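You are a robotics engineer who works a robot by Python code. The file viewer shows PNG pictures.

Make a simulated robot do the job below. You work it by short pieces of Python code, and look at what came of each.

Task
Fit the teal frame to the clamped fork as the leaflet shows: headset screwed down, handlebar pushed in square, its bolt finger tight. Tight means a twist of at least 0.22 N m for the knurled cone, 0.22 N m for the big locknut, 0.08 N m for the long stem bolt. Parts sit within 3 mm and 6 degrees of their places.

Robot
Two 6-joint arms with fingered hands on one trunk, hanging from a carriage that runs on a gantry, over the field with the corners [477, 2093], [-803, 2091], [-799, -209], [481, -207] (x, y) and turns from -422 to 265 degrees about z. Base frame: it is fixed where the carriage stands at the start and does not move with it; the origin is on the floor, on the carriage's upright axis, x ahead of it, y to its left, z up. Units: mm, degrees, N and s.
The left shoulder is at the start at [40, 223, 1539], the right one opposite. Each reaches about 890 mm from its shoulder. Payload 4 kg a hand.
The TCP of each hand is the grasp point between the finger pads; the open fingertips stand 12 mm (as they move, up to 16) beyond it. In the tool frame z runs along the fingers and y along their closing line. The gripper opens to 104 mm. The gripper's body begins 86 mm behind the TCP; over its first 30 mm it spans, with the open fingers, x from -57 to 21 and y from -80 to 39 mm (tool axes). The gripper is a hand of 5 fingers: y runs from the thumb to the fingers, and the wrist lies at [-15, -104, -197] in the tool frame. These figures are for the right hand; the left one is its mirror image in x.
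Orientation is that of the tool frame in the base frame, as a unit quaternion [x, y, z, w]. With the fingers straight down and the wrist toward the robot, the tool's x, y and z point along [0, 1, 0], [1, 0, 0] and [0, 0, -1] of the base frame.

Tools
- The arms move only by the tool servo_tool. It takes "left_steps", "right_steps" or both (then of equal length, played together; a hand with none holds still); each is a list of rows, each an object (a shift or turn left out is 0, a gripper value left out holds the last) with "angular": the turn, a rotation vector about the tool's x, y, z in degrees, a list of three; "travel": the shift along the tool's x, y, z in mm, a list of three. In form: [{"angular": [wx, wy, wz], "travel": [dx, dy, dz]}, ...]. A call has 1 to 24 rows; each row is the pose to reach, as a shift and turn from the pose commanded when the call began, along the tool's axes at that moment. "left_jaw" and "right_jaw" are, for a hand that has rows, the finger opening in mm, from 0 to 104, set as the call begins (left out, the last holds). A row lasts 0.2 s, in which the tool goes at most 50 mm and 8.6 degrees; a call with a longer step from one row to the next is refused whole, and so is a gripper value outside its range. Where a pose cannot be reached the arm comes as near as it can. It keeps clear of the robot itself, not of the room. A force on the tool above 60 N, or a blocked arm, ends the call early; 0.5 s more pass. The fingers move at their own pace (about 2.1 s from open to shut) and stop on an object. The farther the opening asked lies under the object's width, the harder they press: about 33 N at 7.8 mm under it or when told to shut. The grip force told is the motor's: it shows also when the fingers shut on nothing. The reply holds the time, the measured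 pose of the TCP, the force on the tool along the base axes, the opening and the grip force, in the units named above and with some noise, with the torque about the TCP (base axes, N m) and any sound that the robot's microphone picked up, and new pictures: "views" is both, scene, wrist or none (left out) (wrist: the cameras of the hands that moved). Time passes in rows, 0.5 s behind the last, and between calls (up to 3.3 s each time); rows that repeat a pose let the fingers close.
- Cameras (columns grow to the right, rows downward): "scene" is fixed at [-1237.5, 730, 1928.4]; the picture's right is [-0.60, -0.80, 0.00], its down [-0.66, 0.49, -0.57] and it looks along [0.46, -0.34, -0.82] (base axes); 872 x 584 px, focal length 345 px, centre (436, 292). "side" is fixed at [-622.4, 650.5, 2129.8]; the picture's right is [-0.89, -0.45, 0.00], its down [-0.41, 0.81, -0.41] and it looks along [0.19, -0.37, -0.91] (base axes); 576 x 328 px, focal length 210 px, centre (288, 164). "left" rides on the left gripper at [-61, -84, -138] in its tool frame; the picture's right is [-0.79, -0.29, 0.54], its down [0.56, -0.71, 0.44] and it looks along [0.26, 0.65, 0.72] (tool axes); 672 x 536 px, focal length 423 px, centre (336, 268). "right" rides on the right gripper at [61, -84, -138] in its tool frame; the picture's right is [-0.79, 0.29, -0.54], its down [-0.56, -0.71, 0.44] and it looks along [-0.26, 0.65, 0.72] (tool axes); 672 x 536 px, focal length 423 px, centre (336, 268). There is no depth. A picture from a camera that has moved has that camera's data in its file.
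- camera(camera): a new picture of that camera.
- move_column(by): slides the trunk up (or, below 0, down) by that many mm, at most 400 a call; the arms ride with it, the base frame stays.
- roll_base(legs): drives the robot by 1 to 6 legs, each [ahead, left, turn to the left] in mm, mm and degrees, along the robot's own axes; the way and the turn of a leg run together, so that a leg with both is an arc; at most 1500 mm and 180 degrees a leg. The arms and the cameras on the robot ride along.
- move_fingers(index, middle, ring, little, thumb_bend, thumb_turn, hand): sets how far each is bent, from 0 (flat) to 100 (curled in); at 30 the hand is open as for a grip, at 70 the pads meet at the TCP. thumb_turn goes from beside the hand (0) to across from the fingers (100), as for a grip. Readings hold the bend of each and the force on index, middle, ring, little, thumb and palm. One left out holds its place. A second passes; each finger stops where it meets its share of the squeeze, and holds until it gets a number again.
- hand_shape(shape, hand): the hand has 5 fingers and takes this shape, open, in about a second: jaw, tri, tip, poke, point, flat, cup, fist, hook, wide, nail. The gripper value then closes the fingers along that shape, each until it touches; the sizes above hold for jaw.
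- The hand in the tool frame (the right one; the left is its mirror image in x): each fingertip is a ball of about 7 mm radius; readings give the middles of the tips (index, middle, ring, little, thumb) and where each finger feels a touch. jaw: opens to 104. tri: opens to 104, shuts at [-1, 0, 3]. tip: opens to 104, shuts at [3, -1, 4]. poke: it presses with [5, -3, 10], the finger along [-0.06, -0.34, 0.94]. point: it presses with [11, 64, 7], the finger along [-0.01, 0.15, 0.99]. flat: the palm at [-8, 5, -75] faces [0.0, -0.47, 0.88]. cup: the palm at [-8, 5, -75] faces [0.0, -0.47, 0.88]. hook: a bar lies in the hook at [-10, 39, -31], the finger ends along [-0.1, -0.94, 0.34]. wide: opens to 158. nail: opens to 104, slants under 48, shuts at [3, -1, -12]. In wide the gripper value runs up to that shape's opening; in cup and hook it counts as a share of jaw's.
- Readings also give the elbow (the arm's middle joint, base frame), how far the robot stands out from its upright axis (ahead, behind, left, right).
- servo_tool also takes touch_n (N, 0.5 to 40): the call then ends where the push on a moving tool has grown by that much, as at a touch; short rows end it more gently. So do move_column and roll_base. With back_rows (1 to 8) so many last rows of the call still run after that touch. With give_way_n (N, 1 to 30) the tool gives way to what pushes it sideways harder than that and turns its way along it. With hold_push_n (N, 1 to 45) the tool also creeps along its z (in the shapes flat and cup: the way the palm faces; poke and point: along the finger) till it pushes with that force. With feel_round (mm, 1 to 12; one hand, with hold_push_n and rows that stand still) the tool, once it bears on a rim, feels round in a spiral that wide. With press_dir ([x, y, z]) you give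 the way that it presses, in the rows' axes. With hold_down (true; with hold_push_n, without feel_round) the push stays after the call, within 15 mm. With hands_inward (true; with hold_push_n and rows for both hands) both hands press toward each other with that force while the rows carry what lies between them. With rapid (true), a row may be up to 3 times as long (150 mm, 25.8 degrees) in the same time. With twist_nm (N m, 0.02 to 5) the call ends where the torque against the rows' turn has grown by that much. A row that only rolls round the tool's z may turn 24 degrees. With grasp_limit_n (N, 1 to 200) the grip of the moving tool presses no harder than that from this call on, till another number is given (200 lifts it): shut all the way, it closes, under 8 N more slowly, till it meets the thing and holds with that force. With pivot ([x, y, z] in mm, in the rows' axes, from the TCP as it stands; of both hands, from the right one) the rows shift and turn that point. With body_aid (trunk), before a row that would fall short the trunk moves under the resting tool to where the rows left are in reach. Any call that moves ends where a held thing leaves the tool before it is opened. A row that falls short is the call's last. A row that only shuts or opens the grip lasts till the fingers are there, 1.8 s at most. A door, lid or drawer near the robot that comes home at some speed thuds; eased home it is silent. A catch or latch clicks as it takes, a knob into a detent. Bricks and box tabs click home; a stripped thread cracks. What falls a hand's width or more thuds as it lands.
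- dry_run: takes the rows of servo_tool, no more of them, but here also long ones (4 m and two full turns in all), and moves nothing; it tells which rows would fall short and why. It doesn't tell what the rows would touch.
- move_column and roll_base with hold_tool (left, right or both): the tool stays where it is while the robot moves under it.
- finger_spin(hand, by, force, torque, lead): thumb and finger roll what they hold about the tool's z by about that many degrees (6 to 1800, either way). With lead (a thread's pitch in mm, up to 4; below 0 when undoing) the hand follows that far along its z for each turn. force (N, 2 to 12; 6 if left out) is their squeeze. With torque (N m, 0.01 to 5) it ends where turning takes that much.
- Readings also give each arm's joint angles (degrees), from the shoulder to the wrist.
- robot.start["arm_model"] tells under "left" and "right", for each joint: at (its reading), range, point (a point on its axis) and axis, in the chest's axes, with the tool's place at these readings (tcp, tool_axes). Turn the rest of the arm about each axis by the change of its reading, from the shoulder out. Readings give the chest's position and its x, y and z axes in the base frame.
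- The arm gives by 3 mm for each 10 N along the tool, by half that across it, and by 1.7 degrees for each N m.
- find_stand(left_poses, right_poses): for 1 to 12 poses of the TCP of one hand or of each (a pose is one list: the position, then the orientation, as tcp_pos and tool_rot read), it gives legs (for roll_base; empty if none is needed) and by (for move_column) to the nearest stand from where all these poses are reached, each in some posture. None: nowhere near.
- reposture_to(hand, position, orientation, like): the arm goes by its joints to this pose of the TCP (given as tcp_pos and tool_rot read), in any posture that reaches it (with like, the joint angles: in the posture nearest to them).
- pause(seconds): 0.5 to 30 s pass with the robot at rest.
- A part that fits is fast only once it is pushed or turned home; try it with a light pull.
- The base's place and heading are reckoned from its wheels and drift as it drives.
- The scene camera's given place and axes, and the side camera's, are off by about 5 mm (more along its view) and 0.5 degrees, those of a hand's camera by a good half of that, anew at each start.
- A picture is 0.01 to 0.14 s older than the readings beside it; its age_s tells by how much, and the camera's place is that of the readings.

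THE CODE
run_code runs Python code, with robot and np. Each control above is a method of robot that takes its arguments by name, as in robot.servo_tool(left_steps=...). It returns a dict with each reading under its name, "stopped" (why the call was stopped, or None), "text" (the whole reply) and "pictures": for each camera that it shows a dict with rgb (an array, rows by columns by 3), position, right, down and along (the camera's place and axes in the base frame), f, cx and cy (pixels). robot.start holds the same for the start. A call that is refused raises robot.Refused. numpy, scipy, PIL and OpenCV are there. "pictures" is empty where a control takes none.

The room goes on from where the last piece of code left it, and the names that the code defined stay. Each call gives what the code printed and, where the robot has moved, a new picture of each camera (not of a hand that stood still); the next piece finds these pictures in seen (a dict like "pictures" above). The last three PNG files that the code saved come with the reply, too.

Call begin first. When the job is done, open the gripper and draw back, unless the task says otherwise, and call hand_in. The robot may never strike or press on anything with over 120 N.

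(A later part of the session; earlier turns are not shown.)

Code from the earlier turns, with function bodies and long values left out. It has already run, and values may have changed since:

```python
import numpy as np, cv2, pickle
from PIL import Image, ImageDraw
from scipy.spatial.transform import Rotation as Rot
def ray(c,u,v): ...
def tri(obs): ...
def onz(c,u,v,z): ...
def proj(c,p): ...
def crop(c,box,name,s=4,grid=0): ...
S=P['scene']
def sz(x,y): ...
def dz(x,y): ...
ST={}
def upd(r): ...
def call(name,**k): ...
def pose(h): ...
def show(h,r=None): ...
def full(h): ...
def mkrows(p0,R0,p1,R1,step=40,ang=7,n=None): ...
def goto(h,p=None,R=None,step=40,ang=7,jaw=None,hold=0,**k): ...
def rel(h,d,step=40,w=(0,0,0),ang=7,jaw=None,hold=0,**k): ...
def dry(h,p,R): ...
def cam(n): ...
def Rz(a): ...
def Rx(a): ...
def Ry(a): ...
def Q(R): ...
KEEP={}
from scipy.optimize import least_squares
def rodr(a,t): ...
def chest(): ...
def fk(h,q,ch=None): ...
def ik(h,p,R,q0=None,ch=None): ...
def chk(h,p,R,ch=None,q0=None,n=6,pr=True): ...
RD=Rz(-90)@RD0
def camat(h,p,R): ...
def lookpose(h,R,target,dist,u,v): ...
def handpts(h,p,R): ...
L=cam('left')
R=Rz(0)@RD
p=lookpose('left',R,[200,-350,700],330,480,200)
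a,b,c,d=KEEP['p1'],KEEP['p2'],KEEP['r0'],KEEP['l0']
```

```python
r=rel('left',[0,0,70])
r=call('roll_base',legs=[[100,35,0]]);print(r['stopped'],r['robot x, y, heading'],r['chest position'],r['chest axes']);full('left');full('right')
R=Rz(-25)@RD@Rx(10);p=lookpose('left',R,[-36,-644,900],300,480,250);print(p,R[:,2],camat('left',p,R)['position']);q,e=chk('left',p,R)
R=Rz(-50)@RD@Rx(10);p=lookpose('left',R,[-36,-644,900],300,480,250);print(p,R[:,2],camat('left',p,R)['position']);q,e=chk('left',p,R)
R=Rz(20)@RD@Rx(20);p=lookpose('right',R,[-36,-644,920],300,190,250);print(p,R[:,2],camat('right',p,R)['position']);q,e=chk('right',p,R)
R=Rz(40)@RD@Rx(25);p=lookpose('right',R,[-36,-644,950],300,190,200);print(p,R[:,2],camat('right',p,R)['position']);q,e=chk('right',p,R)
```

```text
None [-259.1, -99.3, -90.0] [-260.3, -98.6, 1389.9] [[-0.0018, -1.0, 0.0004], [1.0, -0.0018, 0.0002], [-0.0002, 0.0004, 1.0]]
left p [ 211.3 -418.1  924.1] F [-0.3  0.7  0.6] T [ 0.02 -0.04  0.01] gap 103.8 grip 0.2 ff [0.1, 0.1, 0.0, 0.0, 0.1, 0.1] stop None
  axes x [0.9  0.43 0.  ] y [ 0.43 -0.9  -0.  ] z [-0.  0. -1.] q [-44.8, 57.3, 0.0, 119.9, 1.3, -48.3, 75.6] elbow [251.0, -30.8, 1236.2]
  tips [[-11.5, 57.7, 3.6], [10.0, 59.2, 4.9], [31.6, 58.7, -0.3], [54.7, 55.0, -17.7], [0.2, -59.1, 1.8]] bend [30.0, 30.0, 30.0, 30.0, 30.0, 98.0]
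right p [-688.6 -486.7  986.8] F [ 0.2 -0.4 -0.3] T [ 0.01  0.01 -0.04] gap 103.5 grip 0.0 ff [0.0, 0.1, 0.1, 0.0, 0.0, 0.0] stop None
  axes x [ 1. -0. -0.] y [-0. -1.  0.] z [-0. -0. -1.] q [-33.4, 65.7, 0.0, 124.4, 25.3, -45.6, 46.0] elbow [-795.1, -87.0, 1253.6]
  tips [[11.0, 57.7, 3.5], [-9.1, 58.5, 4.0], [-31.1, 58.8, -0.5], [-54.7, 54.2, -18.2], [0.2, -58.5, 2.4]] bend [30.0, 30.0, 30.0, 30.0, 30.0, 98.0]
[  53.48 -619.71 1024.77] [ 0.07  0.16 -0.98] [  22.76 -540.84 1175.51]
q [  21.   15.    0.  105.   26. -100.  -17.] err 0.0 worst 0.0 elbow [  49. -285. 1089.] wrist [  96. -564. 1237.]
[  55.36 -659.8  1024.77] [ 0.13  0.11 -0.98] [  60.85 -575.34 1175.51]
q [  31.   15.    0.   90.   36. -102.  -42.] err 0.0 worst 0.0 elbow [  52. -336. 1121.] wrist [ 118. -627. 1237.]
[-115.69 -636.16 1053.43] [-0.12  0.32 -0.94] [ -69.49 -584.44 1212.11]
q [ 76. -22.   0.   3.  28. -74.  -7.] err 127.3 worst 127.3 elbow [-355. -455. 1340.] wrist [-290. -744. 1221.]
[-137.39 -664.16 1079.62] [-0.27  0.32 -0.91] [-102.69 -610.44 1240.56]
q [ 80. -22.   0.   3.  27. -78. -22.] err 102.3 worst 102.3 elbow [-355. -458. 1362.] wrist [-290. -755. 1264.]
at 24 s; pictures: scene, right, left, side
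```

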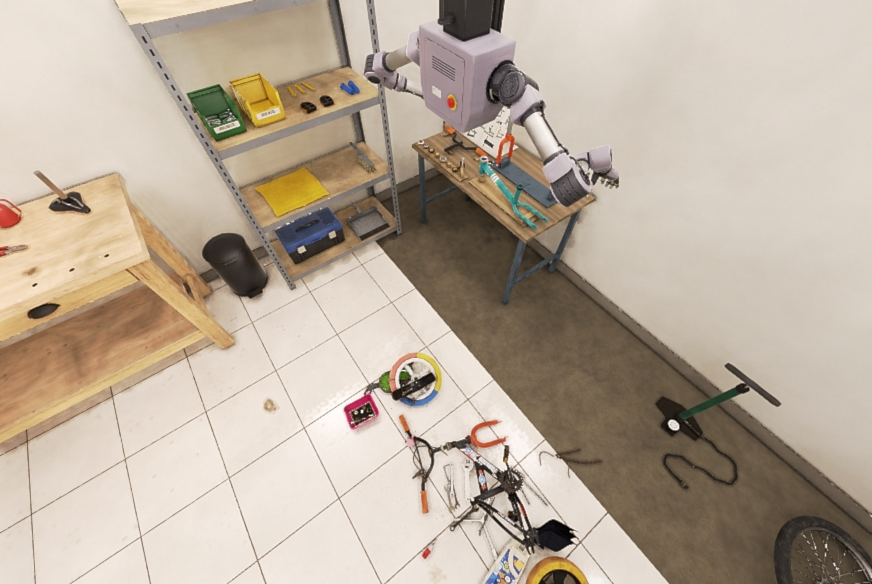

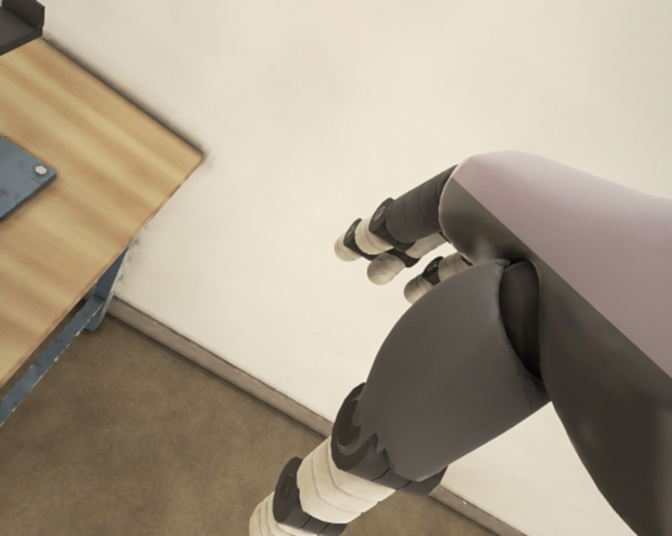

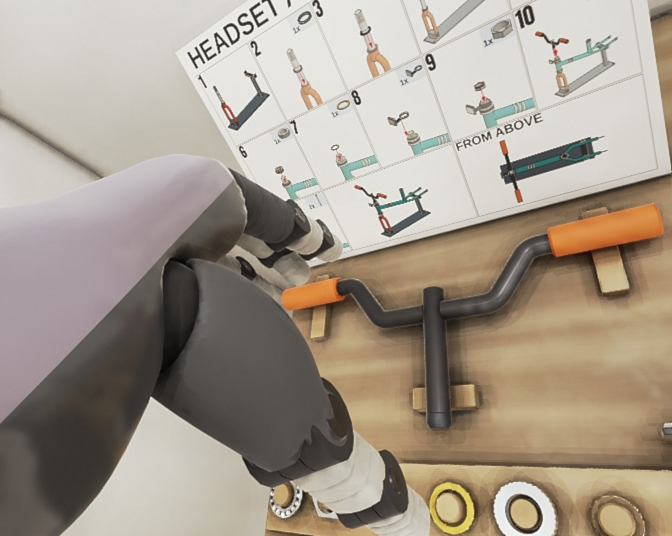

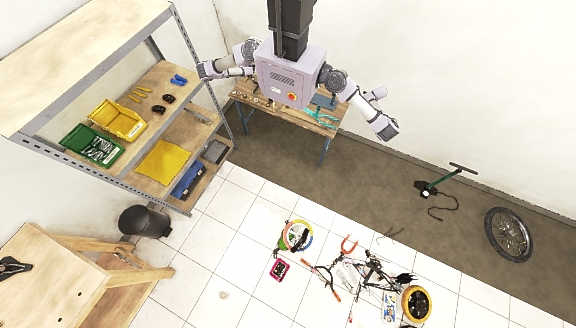

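```python
KEEP['q0']=seen['left']
for h,R,t,d,u,v in [('right',Rz(20)@RD@Rx(-35),[-36,-644,930],300,190,200),('right',Rz(30)@RD@Rx(-25),[-36,-644,930],330,190,200),('left',Rz(-10)@RD@Rx(-20),[-36,-644,930],300,480,200),('left',Rz(-30)@RD@Rx(-10),[-36,-644,930],280,500,200)]:
    p=lookpose(h,R,t,d,u,v);print(h,p,R[:,2],camat(h,p,R)['position']);q,e=chk(h,p,R)
```

```text
right [-168.05 -546.15  951.74] [ 0.2  -0.54 -0.82] [-161.53 -385.42 1015.89]
q [ -15.  -22.    0.   96.   88.  -37. -106.] err 89.2 worst 89.2 elbow [-354.  -85. 1074.] wrist [-335. -377.  938.]
right [-196.   -554.02  988.65] [ 0.21 -0.37 -0.91] [-210.79 -406.21 1077.66]
q [ -5. -22.   0. 110.  44. -63. -56.] err 85.5 worst 85.5 elbow [-354. -138. 1069.] wrist [-410. -454. 1056.]
left [  74.32 -532.76  984.65] [-0.06 -0.34 -0.94] [  35.96 -398.03 1085.95]
q [-22.  30.   0. 125.  19. -42.  11.] err 0.0 worst 0.0 elbow [ 136.  -56. 1103.] wrist [ 118. -372. 1134.]
left [  96.19 -608.39  997.42] [-0.09 -0.15 -0.98] [  96.47 -485.55 1119.06]
q [  2.  36.   0. 110.  53. -64. -19.] err 0.0 worst 0.0 elbow [ 165. -182. 1113.] wrist [ 178. -497. 1174.]
at 24 s; pictures: none, as the robot has not moved
```

```python
for h,R,t,d,u,v in [('right',Rz(60)@RD@Rx(-35),[-36,-644,950],300,190,200),('right',Rz(45)@RD@Rx(-35),[-36,-644,950],330,150,200),('right',Rz(30)@RD@Rx(-35),[-36,-644,950],330,100,200),('right',Rz(70)@RD@Rx(-30),[-36,-644,950],330,200,200),('right',Rz(50)@RD@Rx(-25),[-36,-644,950],330,130,200)]:
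    p=lookpose(h,R,t,d,u,v);print(h,p,R[:,2],camat(h,p,R)['position']);q,e=chk(h,p,R)
```

```text
right [-200.06 -653.92  971.74] [ 0.5  -0.29 -0.82] [-298.38 -526.61 1035.89]
q [ 14. -20.   0.  89.  43. -67. -66.] err 0.0 worst 0.0 elbow [-364. -248. 1085.] wrist [-380. -568. 1073.]
right [-228.98 -613.45  994.68] [ 0.41 -0.41 -0.82] [-291.   -465.03 1058.83]
q [  2. -22.   0. 106.  40. -63. -60.] err 20.0 worst 20.0 elbow [-355. -181. 1072.] wrist [-405. -498. 1081.]
right [-229.76 -586.48 1010.38] [ 0.29 -0.5  -0.82] [-251.24 -427.06 1074.53]
q [ -6. -22.   0. 112.  45. -57. -59.] err 55.5 worst 55.5 elbow [-354. -138. 1069.] wrist [-415. -453. 1068.]
right [-220.59 -670.47  990.99] [ 0.47 -0.17 -0.87] [-333.74 -564.27 1067.86]
q [ 24. -16.   0.  83.  46. -78. -65.] err 0.0 worst 0.0 elbow [-391. -299. 1099.] wrist [-403. -620. 1109.]
right [-225.4  -648.08 1027.17] [ 0.32 -0.27 -0.91] [-289.86 -514.23 1116.19]
q [ 16. -22.   0. 100.  31. -76. -51.] err 23.7 worst 23.7 elbow [-355. -253. 1091.] wrist [-401. -564. 1147.]
at 24 s; pictures: none, as the robot has not moved
```

```python
R=Rz(62)@RD@Rx(-35);p=lookpose('right',R,[-36,-644,960],300,190,200)
goto('right',[-450,-600,1040],Rz(30)@RD@Rx(-15));KEEP['f0']=cam('right')
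goto('right',p,R);full('right')
R=Rz(-10)@RD@Rx(-20);p=lookpose('left',R,[-36,-644,930],300,480,200)
goto('left',p,R);full('left')
KEEP['f1']=cam('right');KEEP['f2']=cam('left')
Image.fromarray(KEEP['f0']['rgb']).save('a.png')
```

```text
right p [-355.8 -622.2 1018.1] F [ 0.6 -0.1  0.2] T [0.   0.02 0.01] gap 103.5 grip 0.1 ff [0.1, 0.0, 0.1, 0.0, 0.0, 0.0] stop None
  axes x [0.74 0.67 0.03] y [ 0.61 -0.7   0.38] z [ 0.27 -0.26 -0.93] q [7.5, -11.4, 0.0, 114.6, 28.1, -77.5, -39.1] elbow [-415.3, -213.7, 1057.1]
  tips [[11.0, 57.7, 3.5], [-9.1, 58.5, 4.0], [-31.1, 58.8, -0.5], [-54.7, 54.2, -18.2], [0.2, -58.5, 2.4]] bend [30.0, 30.0, 30.0, 30.0, 30.0, 98.0]
left p [  74.  -532.3  987.8] F [ 0.6 -0.4  0.4] T [-0.03 -0.02  0.  ] gap 103.8 grip 0.0 ff [0.1, 0.0, 0.1, 0.0, 0.1, 0.0] stop None
  axes x [ 0.98 -0.17  0.  ] y [-0.16 -0.93  0.34] z [-0.06 -0.34 -0.94] q [-22.2, 30.3, 0.0, 125.9, 19.0, -43.0, 11.1] elbow [134.8, -57.0, 1099.8]
  tips [[-11.5, 57.7, 3.6], [10.0, 59.2, 4.9], [31.6, 58.7, -0.3], [54.7, 55.0, -17.7], [0.2, -59.1, 1.8]] bend [30.0, 30.0, 30.0, 30.0, 30.0, 98.0]
at 28 s; pictures: scene, right, left, side, a.png
```

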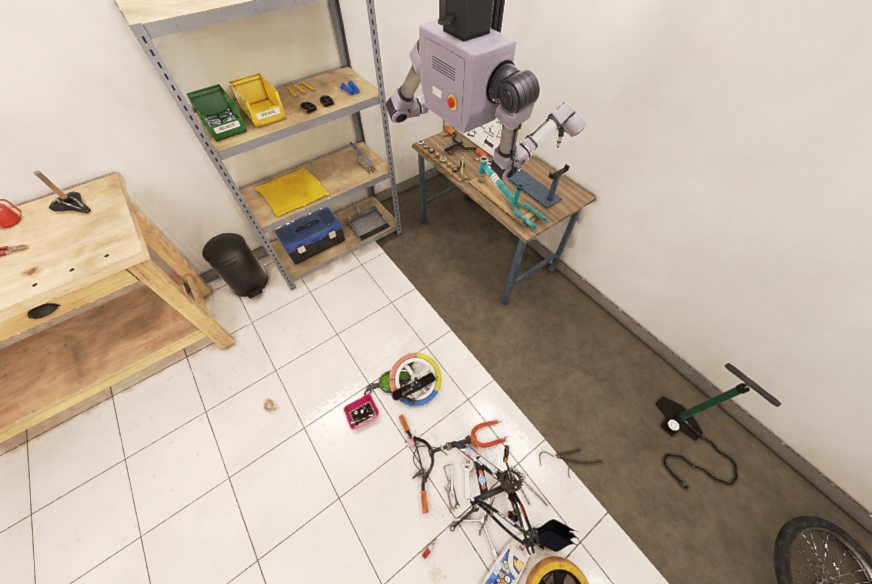

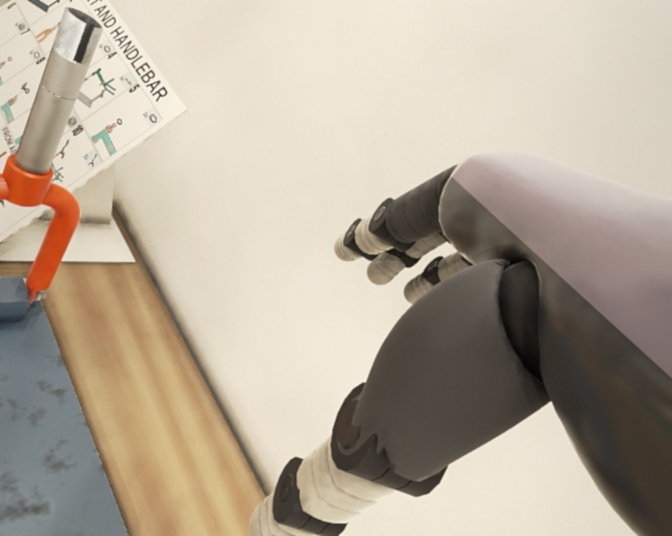

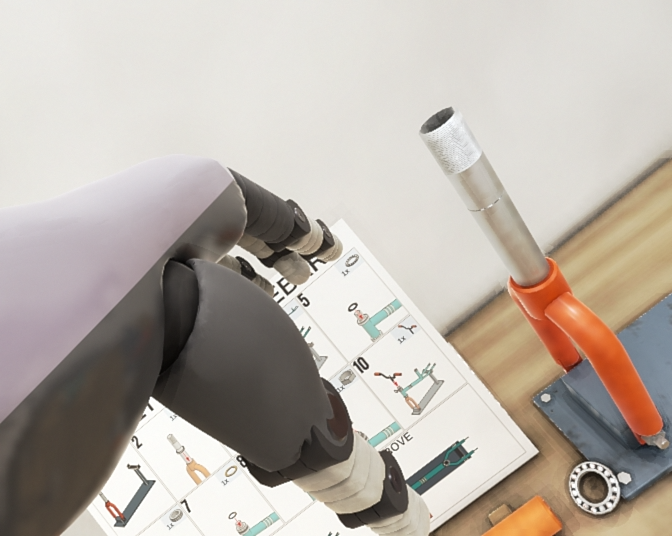

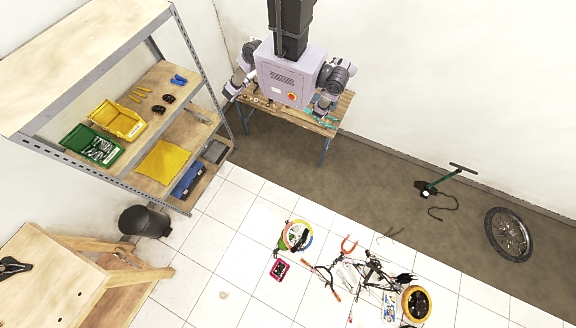

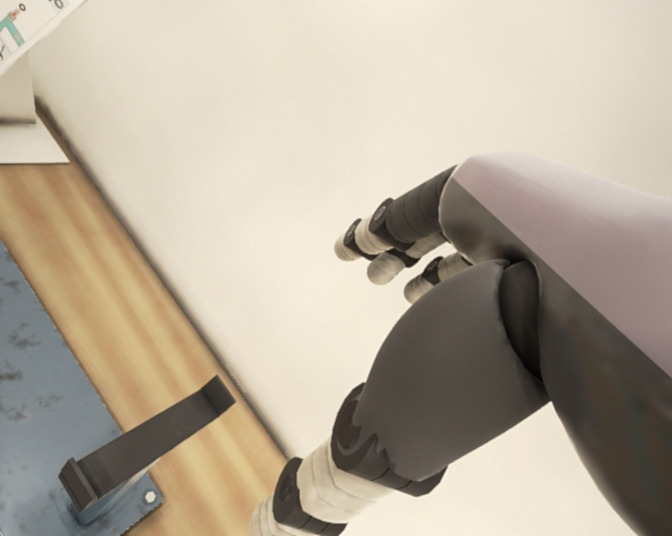

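```python
R=Rz(62)@RD@Rx(-35);p=lookpose('right',R,[-36,-644,960],300,190,200)
print(dry('right',p,R))
print(ST['text'][-400:])
crop(KEEP['f1'],(0,0,160,220),'a.png',5,20);crop(KEEP['f2'],(400,90,600,340),'b.png',5,20);crop(KEEP['f2'],(530,380,672,536),'c.png',7,20)
```

```text
right hand would fall short: row 1, 2, 3, 4, 5 (row 1: the arm would meet the robot's body; short by 33.0 mm and 5.0 degrees; another posture of the arm reaches the last pose; with body_aid the robot looks for a place from which the rows are in reach)
right fingertips at the last pose, as now bent (base frame): [[-152.0, -673.0, 1012.0], [-160.0, -692.0, 1012.0], [-172.0, -709.0, 1015.0], [-195.0, -724.0, 1028.0], [-242.0, -638.0, 945.0]]
s: [7.4, -11.4, 0.0, 114.7, 28.1, -77.4, -39.0]
right_elbow: [-415.3, -213.7, 1057.1]
left joints allow a turn about the tool's z of: [120.0, -130.0]
trunk travel left (down, up): [-563.0, 237.0]
robot x, y, heading: [-258.9, -99.8, -90.0]
stands out: [604.0, 112.0, 470.0, 288.0]
chest position: [-260.3, -98.7, 1389.9]
chest axes: [[-0.0018, -1.0, 0.0], [1.0, -0.0018, 0.0001], [-0.0001, 0.0, 1.0]]
at 28 s; pictures: scene, side, a.png, b.png, c.png
```

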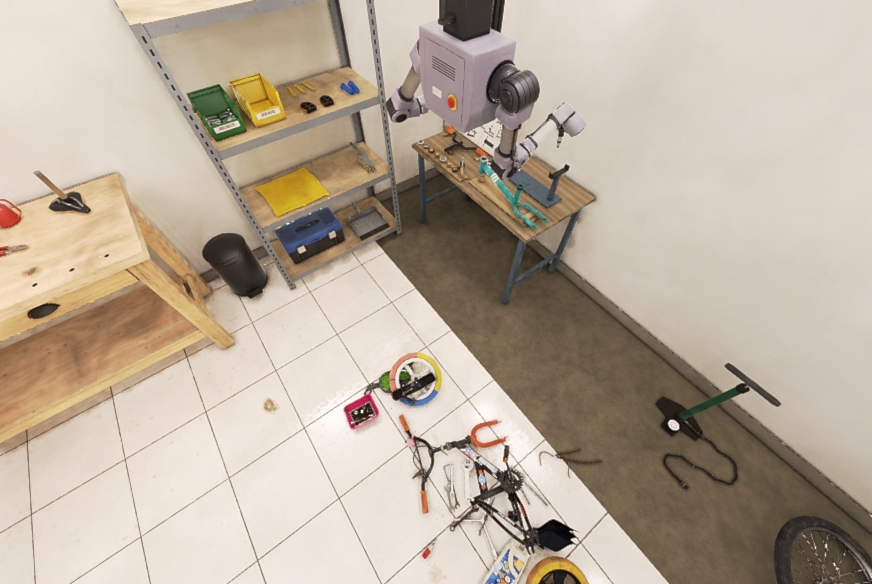

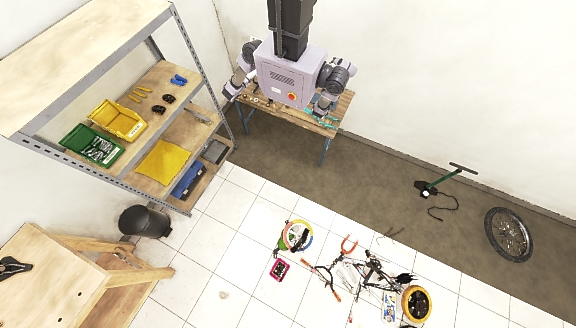

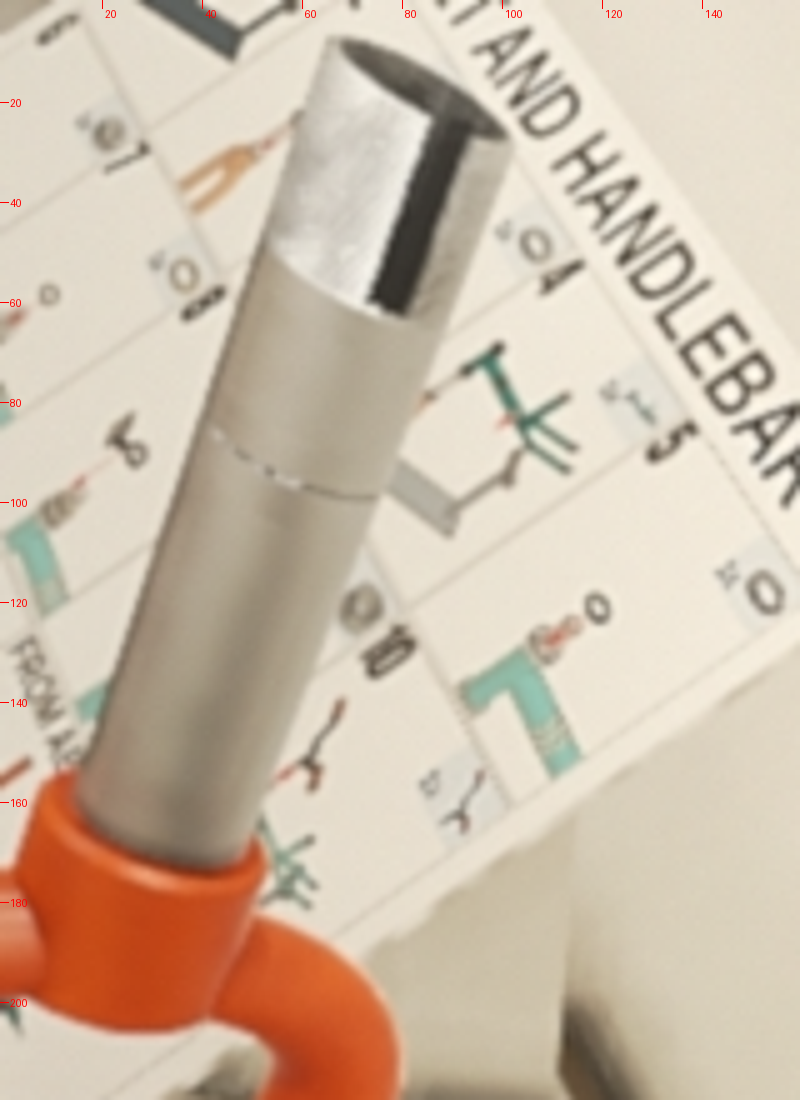

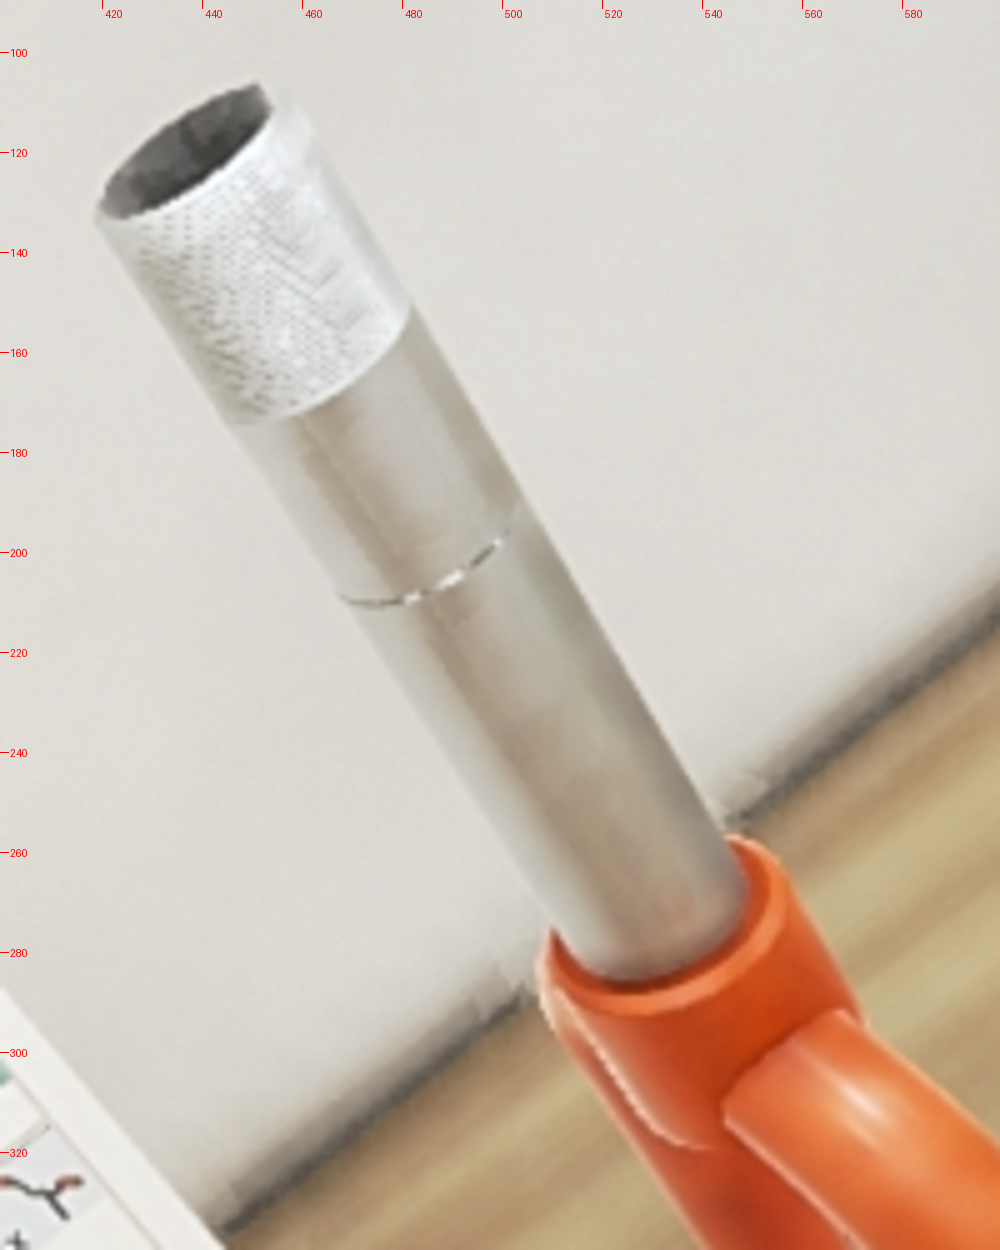

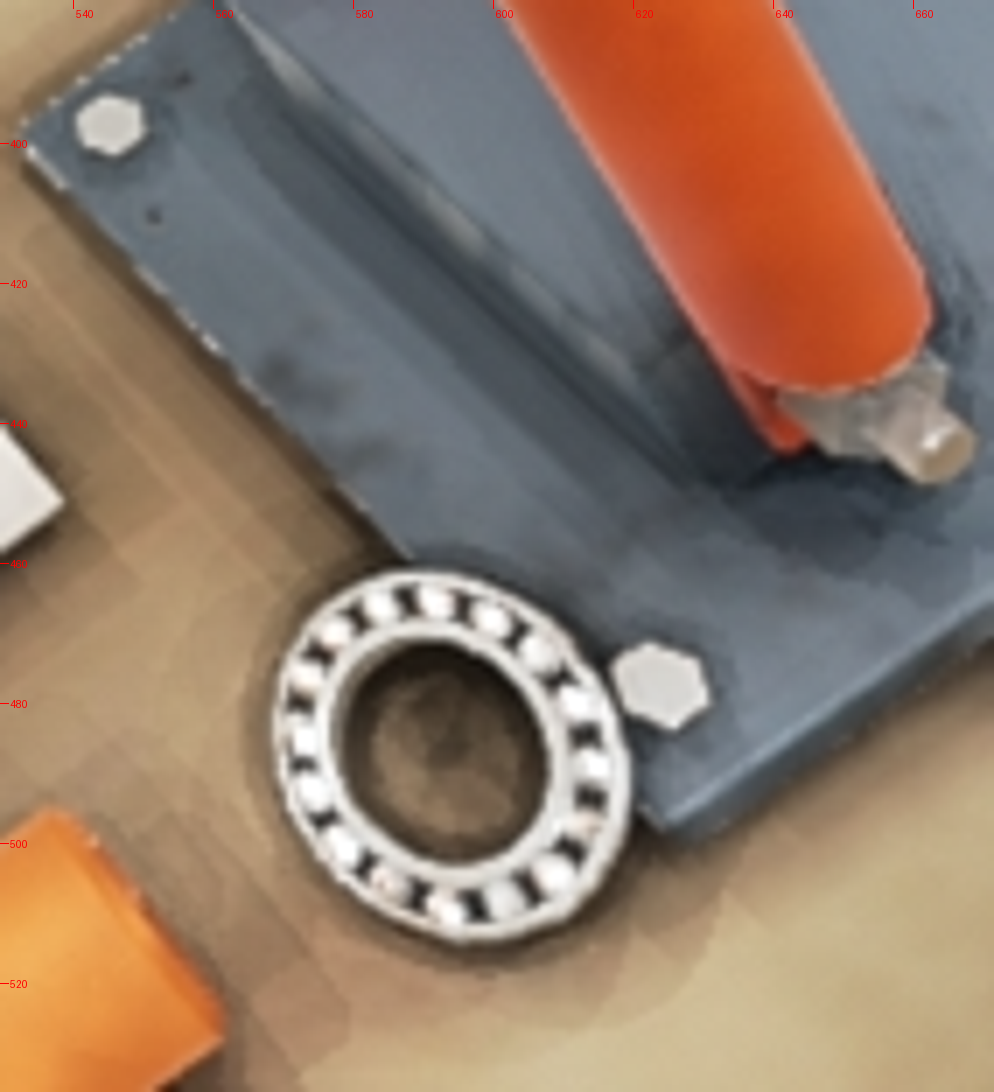

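```python
import time
t=time.time()
A=[];B=[]
for i in range(8):
    r=robot.camera(camera='left');c=r['pictures']['left'];A.append(np.r_[c['position'],np.array(c['along'])*57.3,np.array(c['right'])*57.3])
    if i==0: print(r.keys())
print(np.array(A),np.std(A,0),time.time()-t)
t=time.time()
for i in range(6):
    r=call('pause',seconds=0.5);B.append(np.r_[r['left_tcp_pos'],r['left_tool_rot'],r['left_ft_force'],r['left_wrist_torque']]);
print(np.array(B),np.std(B,0),time.time()-t, r['left_tool_rot'])
```

```text
dict_keys(['stopped', 'text', 'taken', 'pictures'])
[[  34.8  -397.1  1088.6     5.94  -50.68  -26.07  -43.73   12.75  -34.76]
 [  34.8  -397.1  1088.6     5.94  -50.68  -26.07  -43.73   12.75  -34.76]
 [  34.8  -397.1  1088.6     5.94  -50.68  -26.07  -43.73   12.75  -34.76]
 [  34.8  -397.1  1088.6     5.94  -50.68  -26.07  -43.73   12.75  -34.76]
 [  34.8  -397.1  1088.6     5.94  -50.68  -26.07  -43.73   12.75  -34.76]
 [  34.8  -397.1  1088.6     5.94  -50.68  -26.07  -43.73   12.75  -34.76]
 [  34.8  -397.1  1088.6     5.94  -50.68  -26.07  -43.73   12.75  -34.76]
 [  34.8  -397.1  1088.6     5.94  -50.68  -26.07  -43.73   12.75  -34.76]] [0. 0. 0. 0. 0. 0. 0. 0. 0.] 6.3961570262908936
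[[  74.5  -532.    987.5     0.98   -0.09   -0.01    0.17    1.1    -0.1    -0.3     0.05    0.01   -0.01]
 [  73.6  -531.9   987.1     0.98   -0.09   -0.01    0.17    0.3    -0.5     0.5     0.      0.03    0.01]
 [  73.6  -531.9   987.1     0.98   -0.09   -0.01    0.17    0.2    -0.1    -0.8     0.01   -0.02   -0.01]
 [  73.6  -531.9   987.1     0.98   -0.09   -0.01    0.17    0.6    -0.6    -0.2     0.02   -0.02    0.01]
 [  73.6  -531.9   987.1     0.98   -0.09   -0.01    0.17    0.1     0.5     0.5     0.02   -0.02   -0.01]
 [  73.6  -531.9   987.1     0.98   -0.09   -0.01    0.17   -0.4    -0.7     1.      0.      0.02    0.  ]] [0.34 0.04 0.15 0.   0.   0.   0.   0.46 0.41 0.6  0.02 0.02 0.01] 2.273794174194336 [0.981, -0.086, -0.015, 0.173]
at 31 s; pictures: scene, side
```

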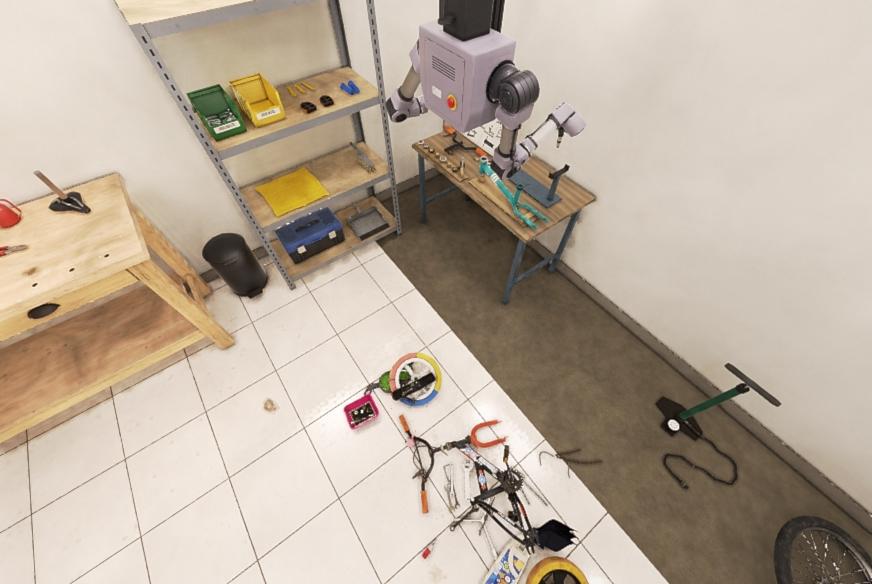

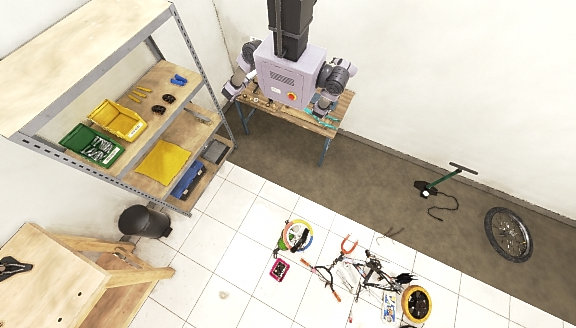

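```python
lib4=r'''
OBS={'fork':([-36,-644,860],[-36,-644,993],14),'legA':([-36,-595,680],[-36,-595,830],14),'legB':([-36,-693,680],[-36,-693,830],14),
 'bolt':([18,-365,660],[18,-365,808],8),'head':([-76,-434,660],[-76,-434,815],24),'tube':([-76,-434,790],[-350,-442,720],18),'seat':([-351,-442,720],[-351,-442,810],18),
 'rest':([-410,-570,842],[-410,-710,842],20),'bar':([30,-590,690],[450,-590,690],18)}
def segd(P,a,b):
    a=np.array(a,float);b=np.array(b,float);t=np.clip((P-a)@(b-a)/((b-a)@(b-a)),0,1)
    return np.linalg.norm(P-a-t[:,None]*(b-a),axis=1)
def spheres(h,q,ch=None):
    p,R,pts=fk(h,q,ch);s=-1 if h=='left' else 1
    T=[(np.array(t),8) for t in ST[h+'_fingertips']]
    T+=[(np.array([a*s,b,c]),r) for a,b,c,r in[(-15,-15,-105,50),(-15,-60,-150,48),(61,-84,-138,32),(61,-100,-160,32),(-15,-104,-197,70),(10,50,-45,14),(-15,50,-45,14),(-45,45,-50,14),(0,-50,-45,16)]]
    P=[p+R@t for t,r in T];rr=[r for t,r in T]
    for f in np.linspace(0.2,1,6): P.append(pts[5]+(pts[3]-pts[5])*f);rr.append(45 if f<.6 else 70)
    for f in(.3,.6): P.append(pts[3]+(pts[1]-pts[3])*f);rr.append(55)
    return np.array(P),np.array(rr)
def clear(h,q,ch=None):
    P,r=spheres(h,q,ch);o={}
    for k,(a,b,rad) in OBS.items(): o[k]=(segd(P,a,b)-r-rad)
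    def box(lo,hi): return np.linalg.norm(np.maximum(0,np.maximum(np.array(lo)-P,P-np.array(hi))),axis=1)-r
    o['table']=box([-560,-865,0],[455,-320,658]);o['wall']=P[:,1]+885-r;o['shelf']=box([425,-160,0],[900,750,1560])
    a=np.array([0,-650,655.]);b=np.array([0,-815,922.]);PP=P.copy();PP[:,0]=P[:,0]-np.clip(P[:,0],45,440);o['leaf']=segd(PP,a,b)-r
    return {k:(v.min(),int(v.argmin())) for k,v in o.items()}
def pathchk(h,p,R,n=8,ch=None,q0=None):
    q=np.array(ST[h+'_joint angles'] if q0 is None else q0,float);p0,R0,_=fk(h,q,ch);w=Rot.from_matrix(R@R0.T).as_rotvec();worst=0;m={}
    for i in range(1,n+1):
        q,e=ik(h,p0+(np.array(p)-p0)*i/n,Rot.from_rotvec(w*i/n).as_matrix()@R0,q,ch);worst=max(worst,e)
        for k,v in clear(h,q,ch).items():
            if k not in m or v[0]<m[k][0]: m[k]=v
    return q,worst,m
def mv(h,p=None,R=None,margin=15,ignore=(),go=True,**k):
    p0,R0=pose(h);p=p0 if p is None else np.array(p,float);R=R0 if R is None else R
    q,worst,m=pathchk(h,p,R)
    near={k:(round(v[0]),v[1]) for k,v in m.items() if v[0]<45}
    t=dry(h,p,R).split('\n')[0]
    bad=('fall short' in t) or any(v[0]<margin for kk,v in m.items() if kk not in ignore)
    if bad or not go or near: print('mv',h,p.round(0),'q',q.round(0),'ikerr',round(worst,1),near,t if 'short' in t else '')
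    if bad:
        if go: raise RuntimeError('move not made')
        return
    if go: return goto(h,p,R,**k)
def snap(h,name=None):
    c=dict(cam(h));c['tcp'],c['R']=pose(h);c['hand']=h;c['tips']=np.array(ST[h+'_fingertips'])
    if name: KEEP[name]=c
    return c
def sheet(cs,name,cols=2):
    W,H=672,536;rows=(len(cs)+cols-1)//cols;im=Image.new('RGB',(W*cols,H*rows))
    for i,c in enumerate(cs): im.paste(Image.fromarray(c['rgb']),((i%cols)*W,(i//cols)*H))
    im.save(name)
'''
open('lib4.py','w').write(lib4);exec(lib4)
snap('left','c0')
V=[(Rz(-35)@RD@Rx(0),[-36,-644,960],250,500,250),(Rz(0)@RD@Rx(10),[30,-590,670],420,520,330),(Rz(45)@RD@Rx(0),[150,-600,700],420,500,250),(Rz(60)@RD@Rx(-15),[300,-365,690],300,480,280),(Rz(10)@RD@Rx(15),[300,-365,690],320,500,300),(Rz(-25)@RD@Rx(10),[120,-365,690],350,500,280)]
for R,t,d,u,v in V:
    p=lookpose('left',R,t,d,u,v);mv('left',p,R,go=False)
```

```text
mv left [  55. -649. 1034.] q [ 21.  21.   0. 103.  40. -90. -24.] ikerr 0.0 {} 
mv left [  92. -559.  930.] q [  3.  17.   0. 108.  16. -83.   5.] ikerr 0.0 {} 
mv left [ 116. -440.  918.] q [-21.  10.   0. 121. -19. -76.  51.] ikerr 0.0 {} 
mv left [ 247. -266.  790.] q [-46.  23.   0.  91. -54. -45. 119.] ikerr 0.0 {} 
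mv left [ 358. -335.  848.] q [-51.  72.   0.  93.  53. -19.  28.] ikerr 0.2 {'shelf': (41, 17)} 
mv left [ 208. -346.  871.] q [-58.  73.   0. 113.  35. -17.  19.] ikerr 0.0 {}
at 31 s; pictures: scene, side
```

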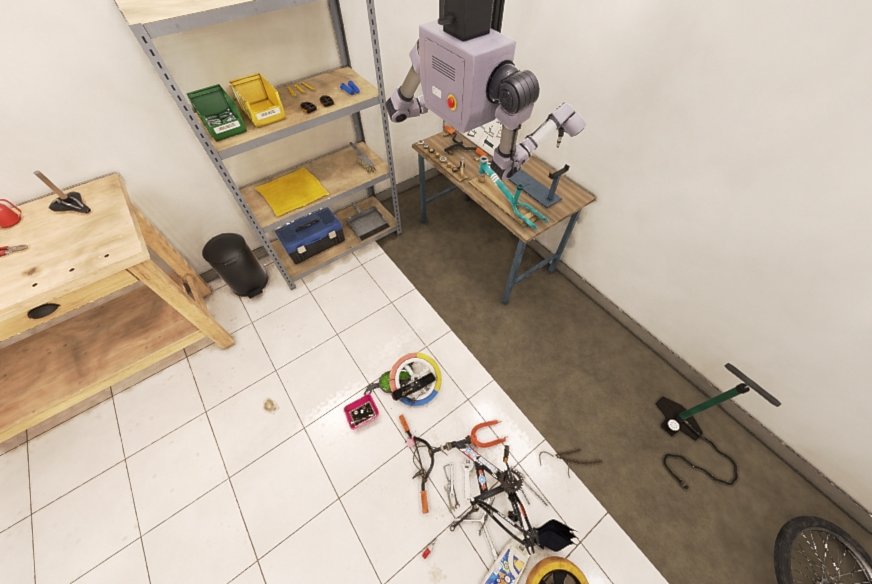

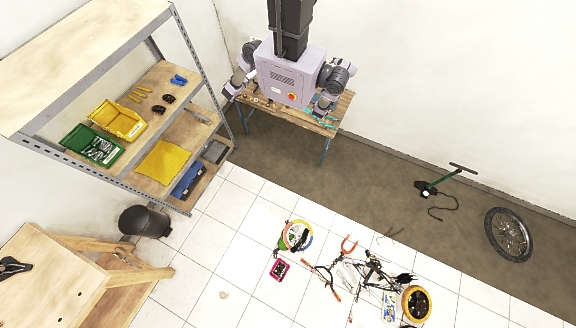

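```python
V[4]=(Rz(25)@RD@Rx(10),[320,-365,690],320,500,300)
for i,(R,t,d,u,v) in enumerate(V):
    p=lookpose('left',R,t,d,u,v);mv('left',p,R);call('pause',seconds=0.5);c=snap('left','c%d'%(i+1))
    print(i+1,c['tcp']-p,c['R'].T@(c['position']-c['tcp']),c['R'].T@c['along']*57.3,ST['chest position'])
sheet([KEEP['c%d'%i] for i in range(1,7)],'a.png')
```

```text
1 [-1.31 -0.06 -2.94] [ -61.71  -84.2  -139.1 ] [14.73 37.12 41.09] [-260.3, -98.8, 1389.9]
2 [3.05 0.94 1.27] [ -61.71  -83.22 -138.12] [14.61 37.04 41.2 ] [-260.3, -98.7, 1389.9]
3 [ 0.36 -3.71  0.01] [ -61.75  -85.39 -137.98] [14.73 37.06 41.14] [-260.3, -98.7, 1389.9]
4 [-1.08  4.22  0.37] [ -62.04  -82.61 -139.19] [14.79 37.1  41.09] [-260.3, -98.7, 1389.9]
mv left [ 363. -308.  846.] q [-60.  70.   0.  88.   3. -10.  89.] ikerr 0.0 {'shelf': (42, 9)} 
5 [-0.79  0.46  1.35] [ -60.69  -82.   -136.68] [14.77 37.02 41.17] [-260.3, -98.7, 1389.9]
6 [ 1.27 -1.5  -0.18] [ -61.75  -83.78 -138.17] [14.81 37.05 41.13] [-260.3, -98.7, 1390.1]
at 45 s; pictures: scene, left, side, a.png
```

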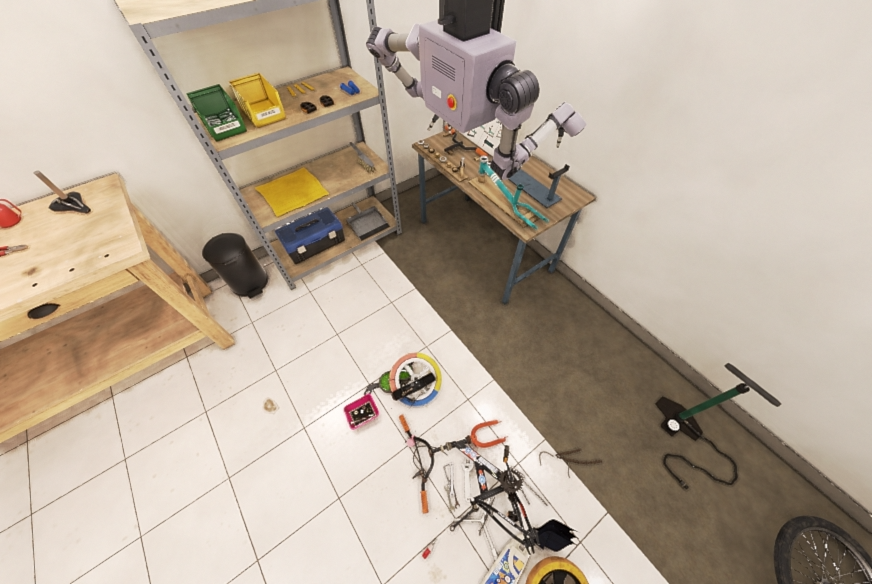

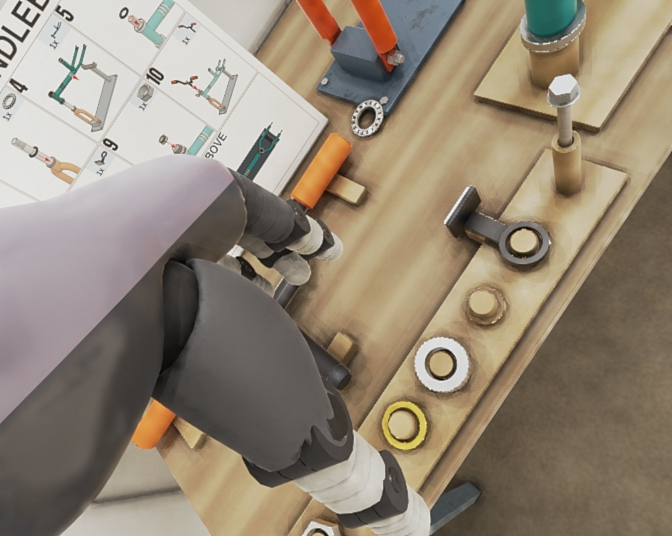

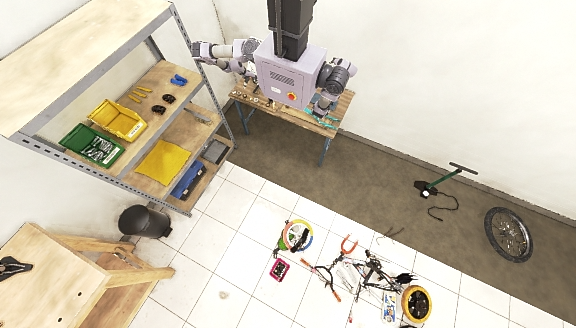

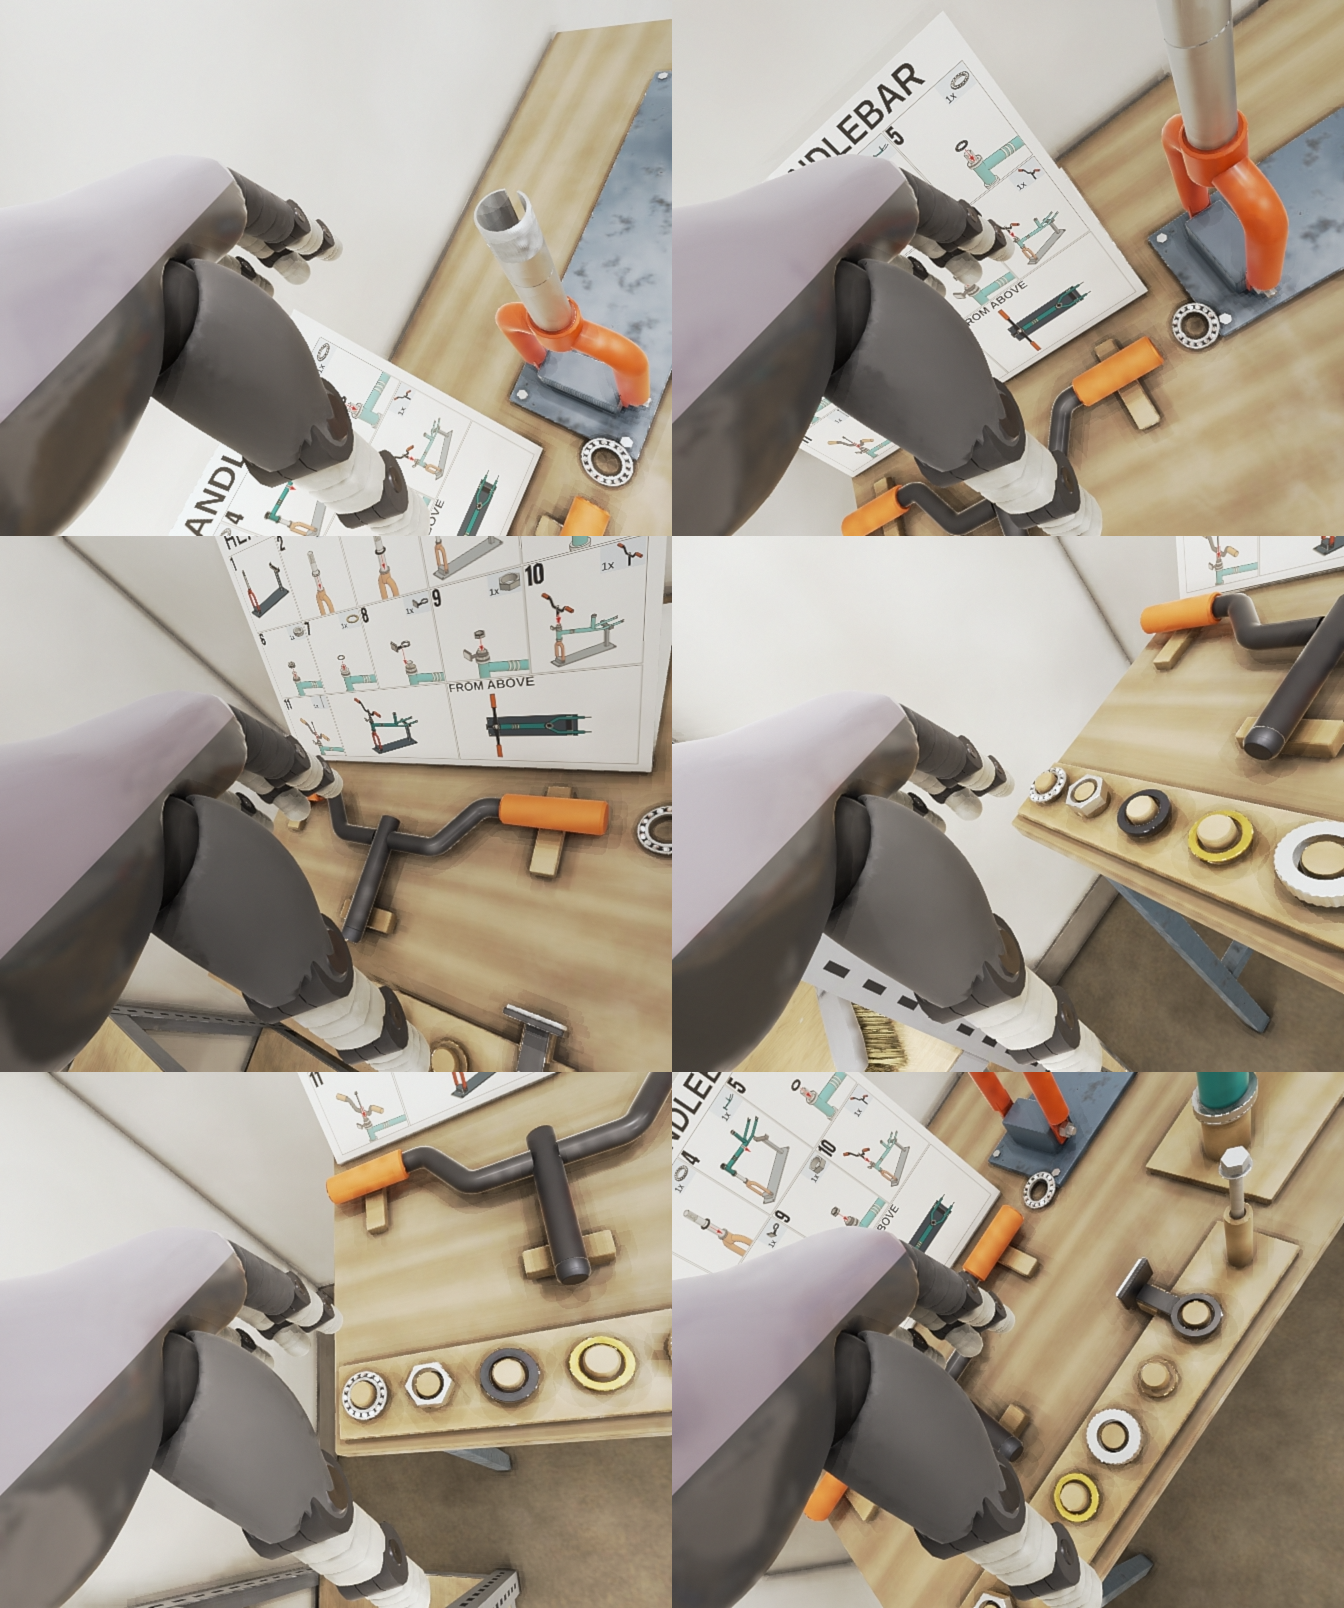

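```python
lib5=r'''
from scipy.sparse import lil_matrix
def CR(c):
    M=np.array([c['right'],c['down'],c['along']],float).T;u,s,v=np.linalg.svd(M);return u@v
def hmask(h):
    m=np.full((536,672),255,np.uint8)
    poly=np.array([(0,195),(170,145),(235,152),(352,228),(352,270),(312,295),(335,365),(365,430),(420,470),(445,536),(0,536)])
    if h=='right': poly[:,0]=671-poly[:,0]
    cv2.fillPoly(m,[poly.astype(np.int32)],0);return m
def feats(c,h):
    g=cv2.cvtColor(c['rgb'],cv2.COLOR_RGB2GRAY);g=cv2.createCLAHE(2.0,(4,4)).apply(g)
    s=cv2.AffineFeature_create(cv2.SIFT_create(contrastThreshold=0.03,enable_precise_upscale=True),maxTilt=2) if False else cv2.SIFT_create(contrastThreshold=0.02,enable_precise_upscale=True)
    k,d=s.detectAndCompute(g,hmask(h));return np.array([x.pt for x in k]),d
def corr(c,x):
    R=CR(c);R2=R@Rot.from_rotvec(x[3:6],degrees=True).as_matrix();o=dict(c);o['position']=np.array(c['position'])+R@x[:3];o['right'],o['down'],o['along']=R2.T;return o
def tracks(cs,hs,tol=4):
    F=[feats(c,h) for c,h in zip(cs,hs)];par={}
    def fd(a):
        while par.setdefault(a,a)!=a:a=par[a]
        return a
    bf=cv2.BFMatcher()
    for i in range(len(cs)):
        for j in range(i+1,len(cs)):
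            for m,n in bf.knnMatch(F[i][1],F[j][1],k=2):
                if m.distance<.72*n.distance:
                    a=F[i][0][m.queryIdx];b=F[j][0][m.trainIdx]
                    try:p,e=tri([(cs[i],*a),(cs[j],*b)])
                    except Exception: continue
                    if e.max()<tol and 640<p[2]<1050 and -560<p[0]<460 and -870<p[1]<-310: par[fd((i,tuple(a.round(2))))]=fd((j,tuple(b.round(2))))
    G={}
    for a in list(par):G.setdefault(fd(a),[]).append(a)
    return [g for g in G.values() if len(g)>=2 and len(set(i for i,_ in g))==len(g)]
'''
open('lib5.py','w').write(lib5);exec(lib5)
names=['q0','c0','c1','c2','c3','c4','c5','c6'];cs=[KEEP[n] for n in names]
T=tracks(cs,['left']*len(cs));print(len(T),np.bincount([len(t) for t in T]),np.bincount([i for t in T for i,_ in t]))
def resid(x,cs,T,per=False):
    cc=[corr(c,x[:6]+(x[6+6*i:12+6*i] if per else 0)) for i,c in enumerate(cs)];out=[]
    for t in T:
        p,_=tri([(cc[i],a[0]+OFF,a[1]+OFF) for i,a in t])
        for i,a in t: out+=list(proj(cc[i],p)-a-OFF)
    return np.array(out)
for OFF in (0,0.5):
    r0=resid(np.zeros(6),cs,T)
    s=least_squares(lambda x:np.r_[resid(x,cs,T),x[:3]/3*.3,x[3:]/.3*.3],np.zeros(6),loss='soft_l1',f_scale=.4)
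    print(OFF,np.median(abs(r0)),s.x,np.median(abs(s.fun)),np.sqrt(np.diag(np.linalg.inv(s.jac.T@s.jac)))*.3)
```

```text
386 [  0   0 287  68  12  15   4] [235  94  56 131 245  15  26 123]
0 0.27519704922657695 [-1.06 -2.36  0.31 -0.27  0.22  0.35] 0.2049853560307895 [0.19 0.19 0.12 0.03 0.02 0.01]
0.5 0.284041275009173 [-1.37 -2.7   0.33 -0.26  0.2   0.35] 0.20563859522133043 [0.19 0.2  0.12 0.03 0.02 0.01]
at 45 s; pictures: none, as the robot has not moved
```

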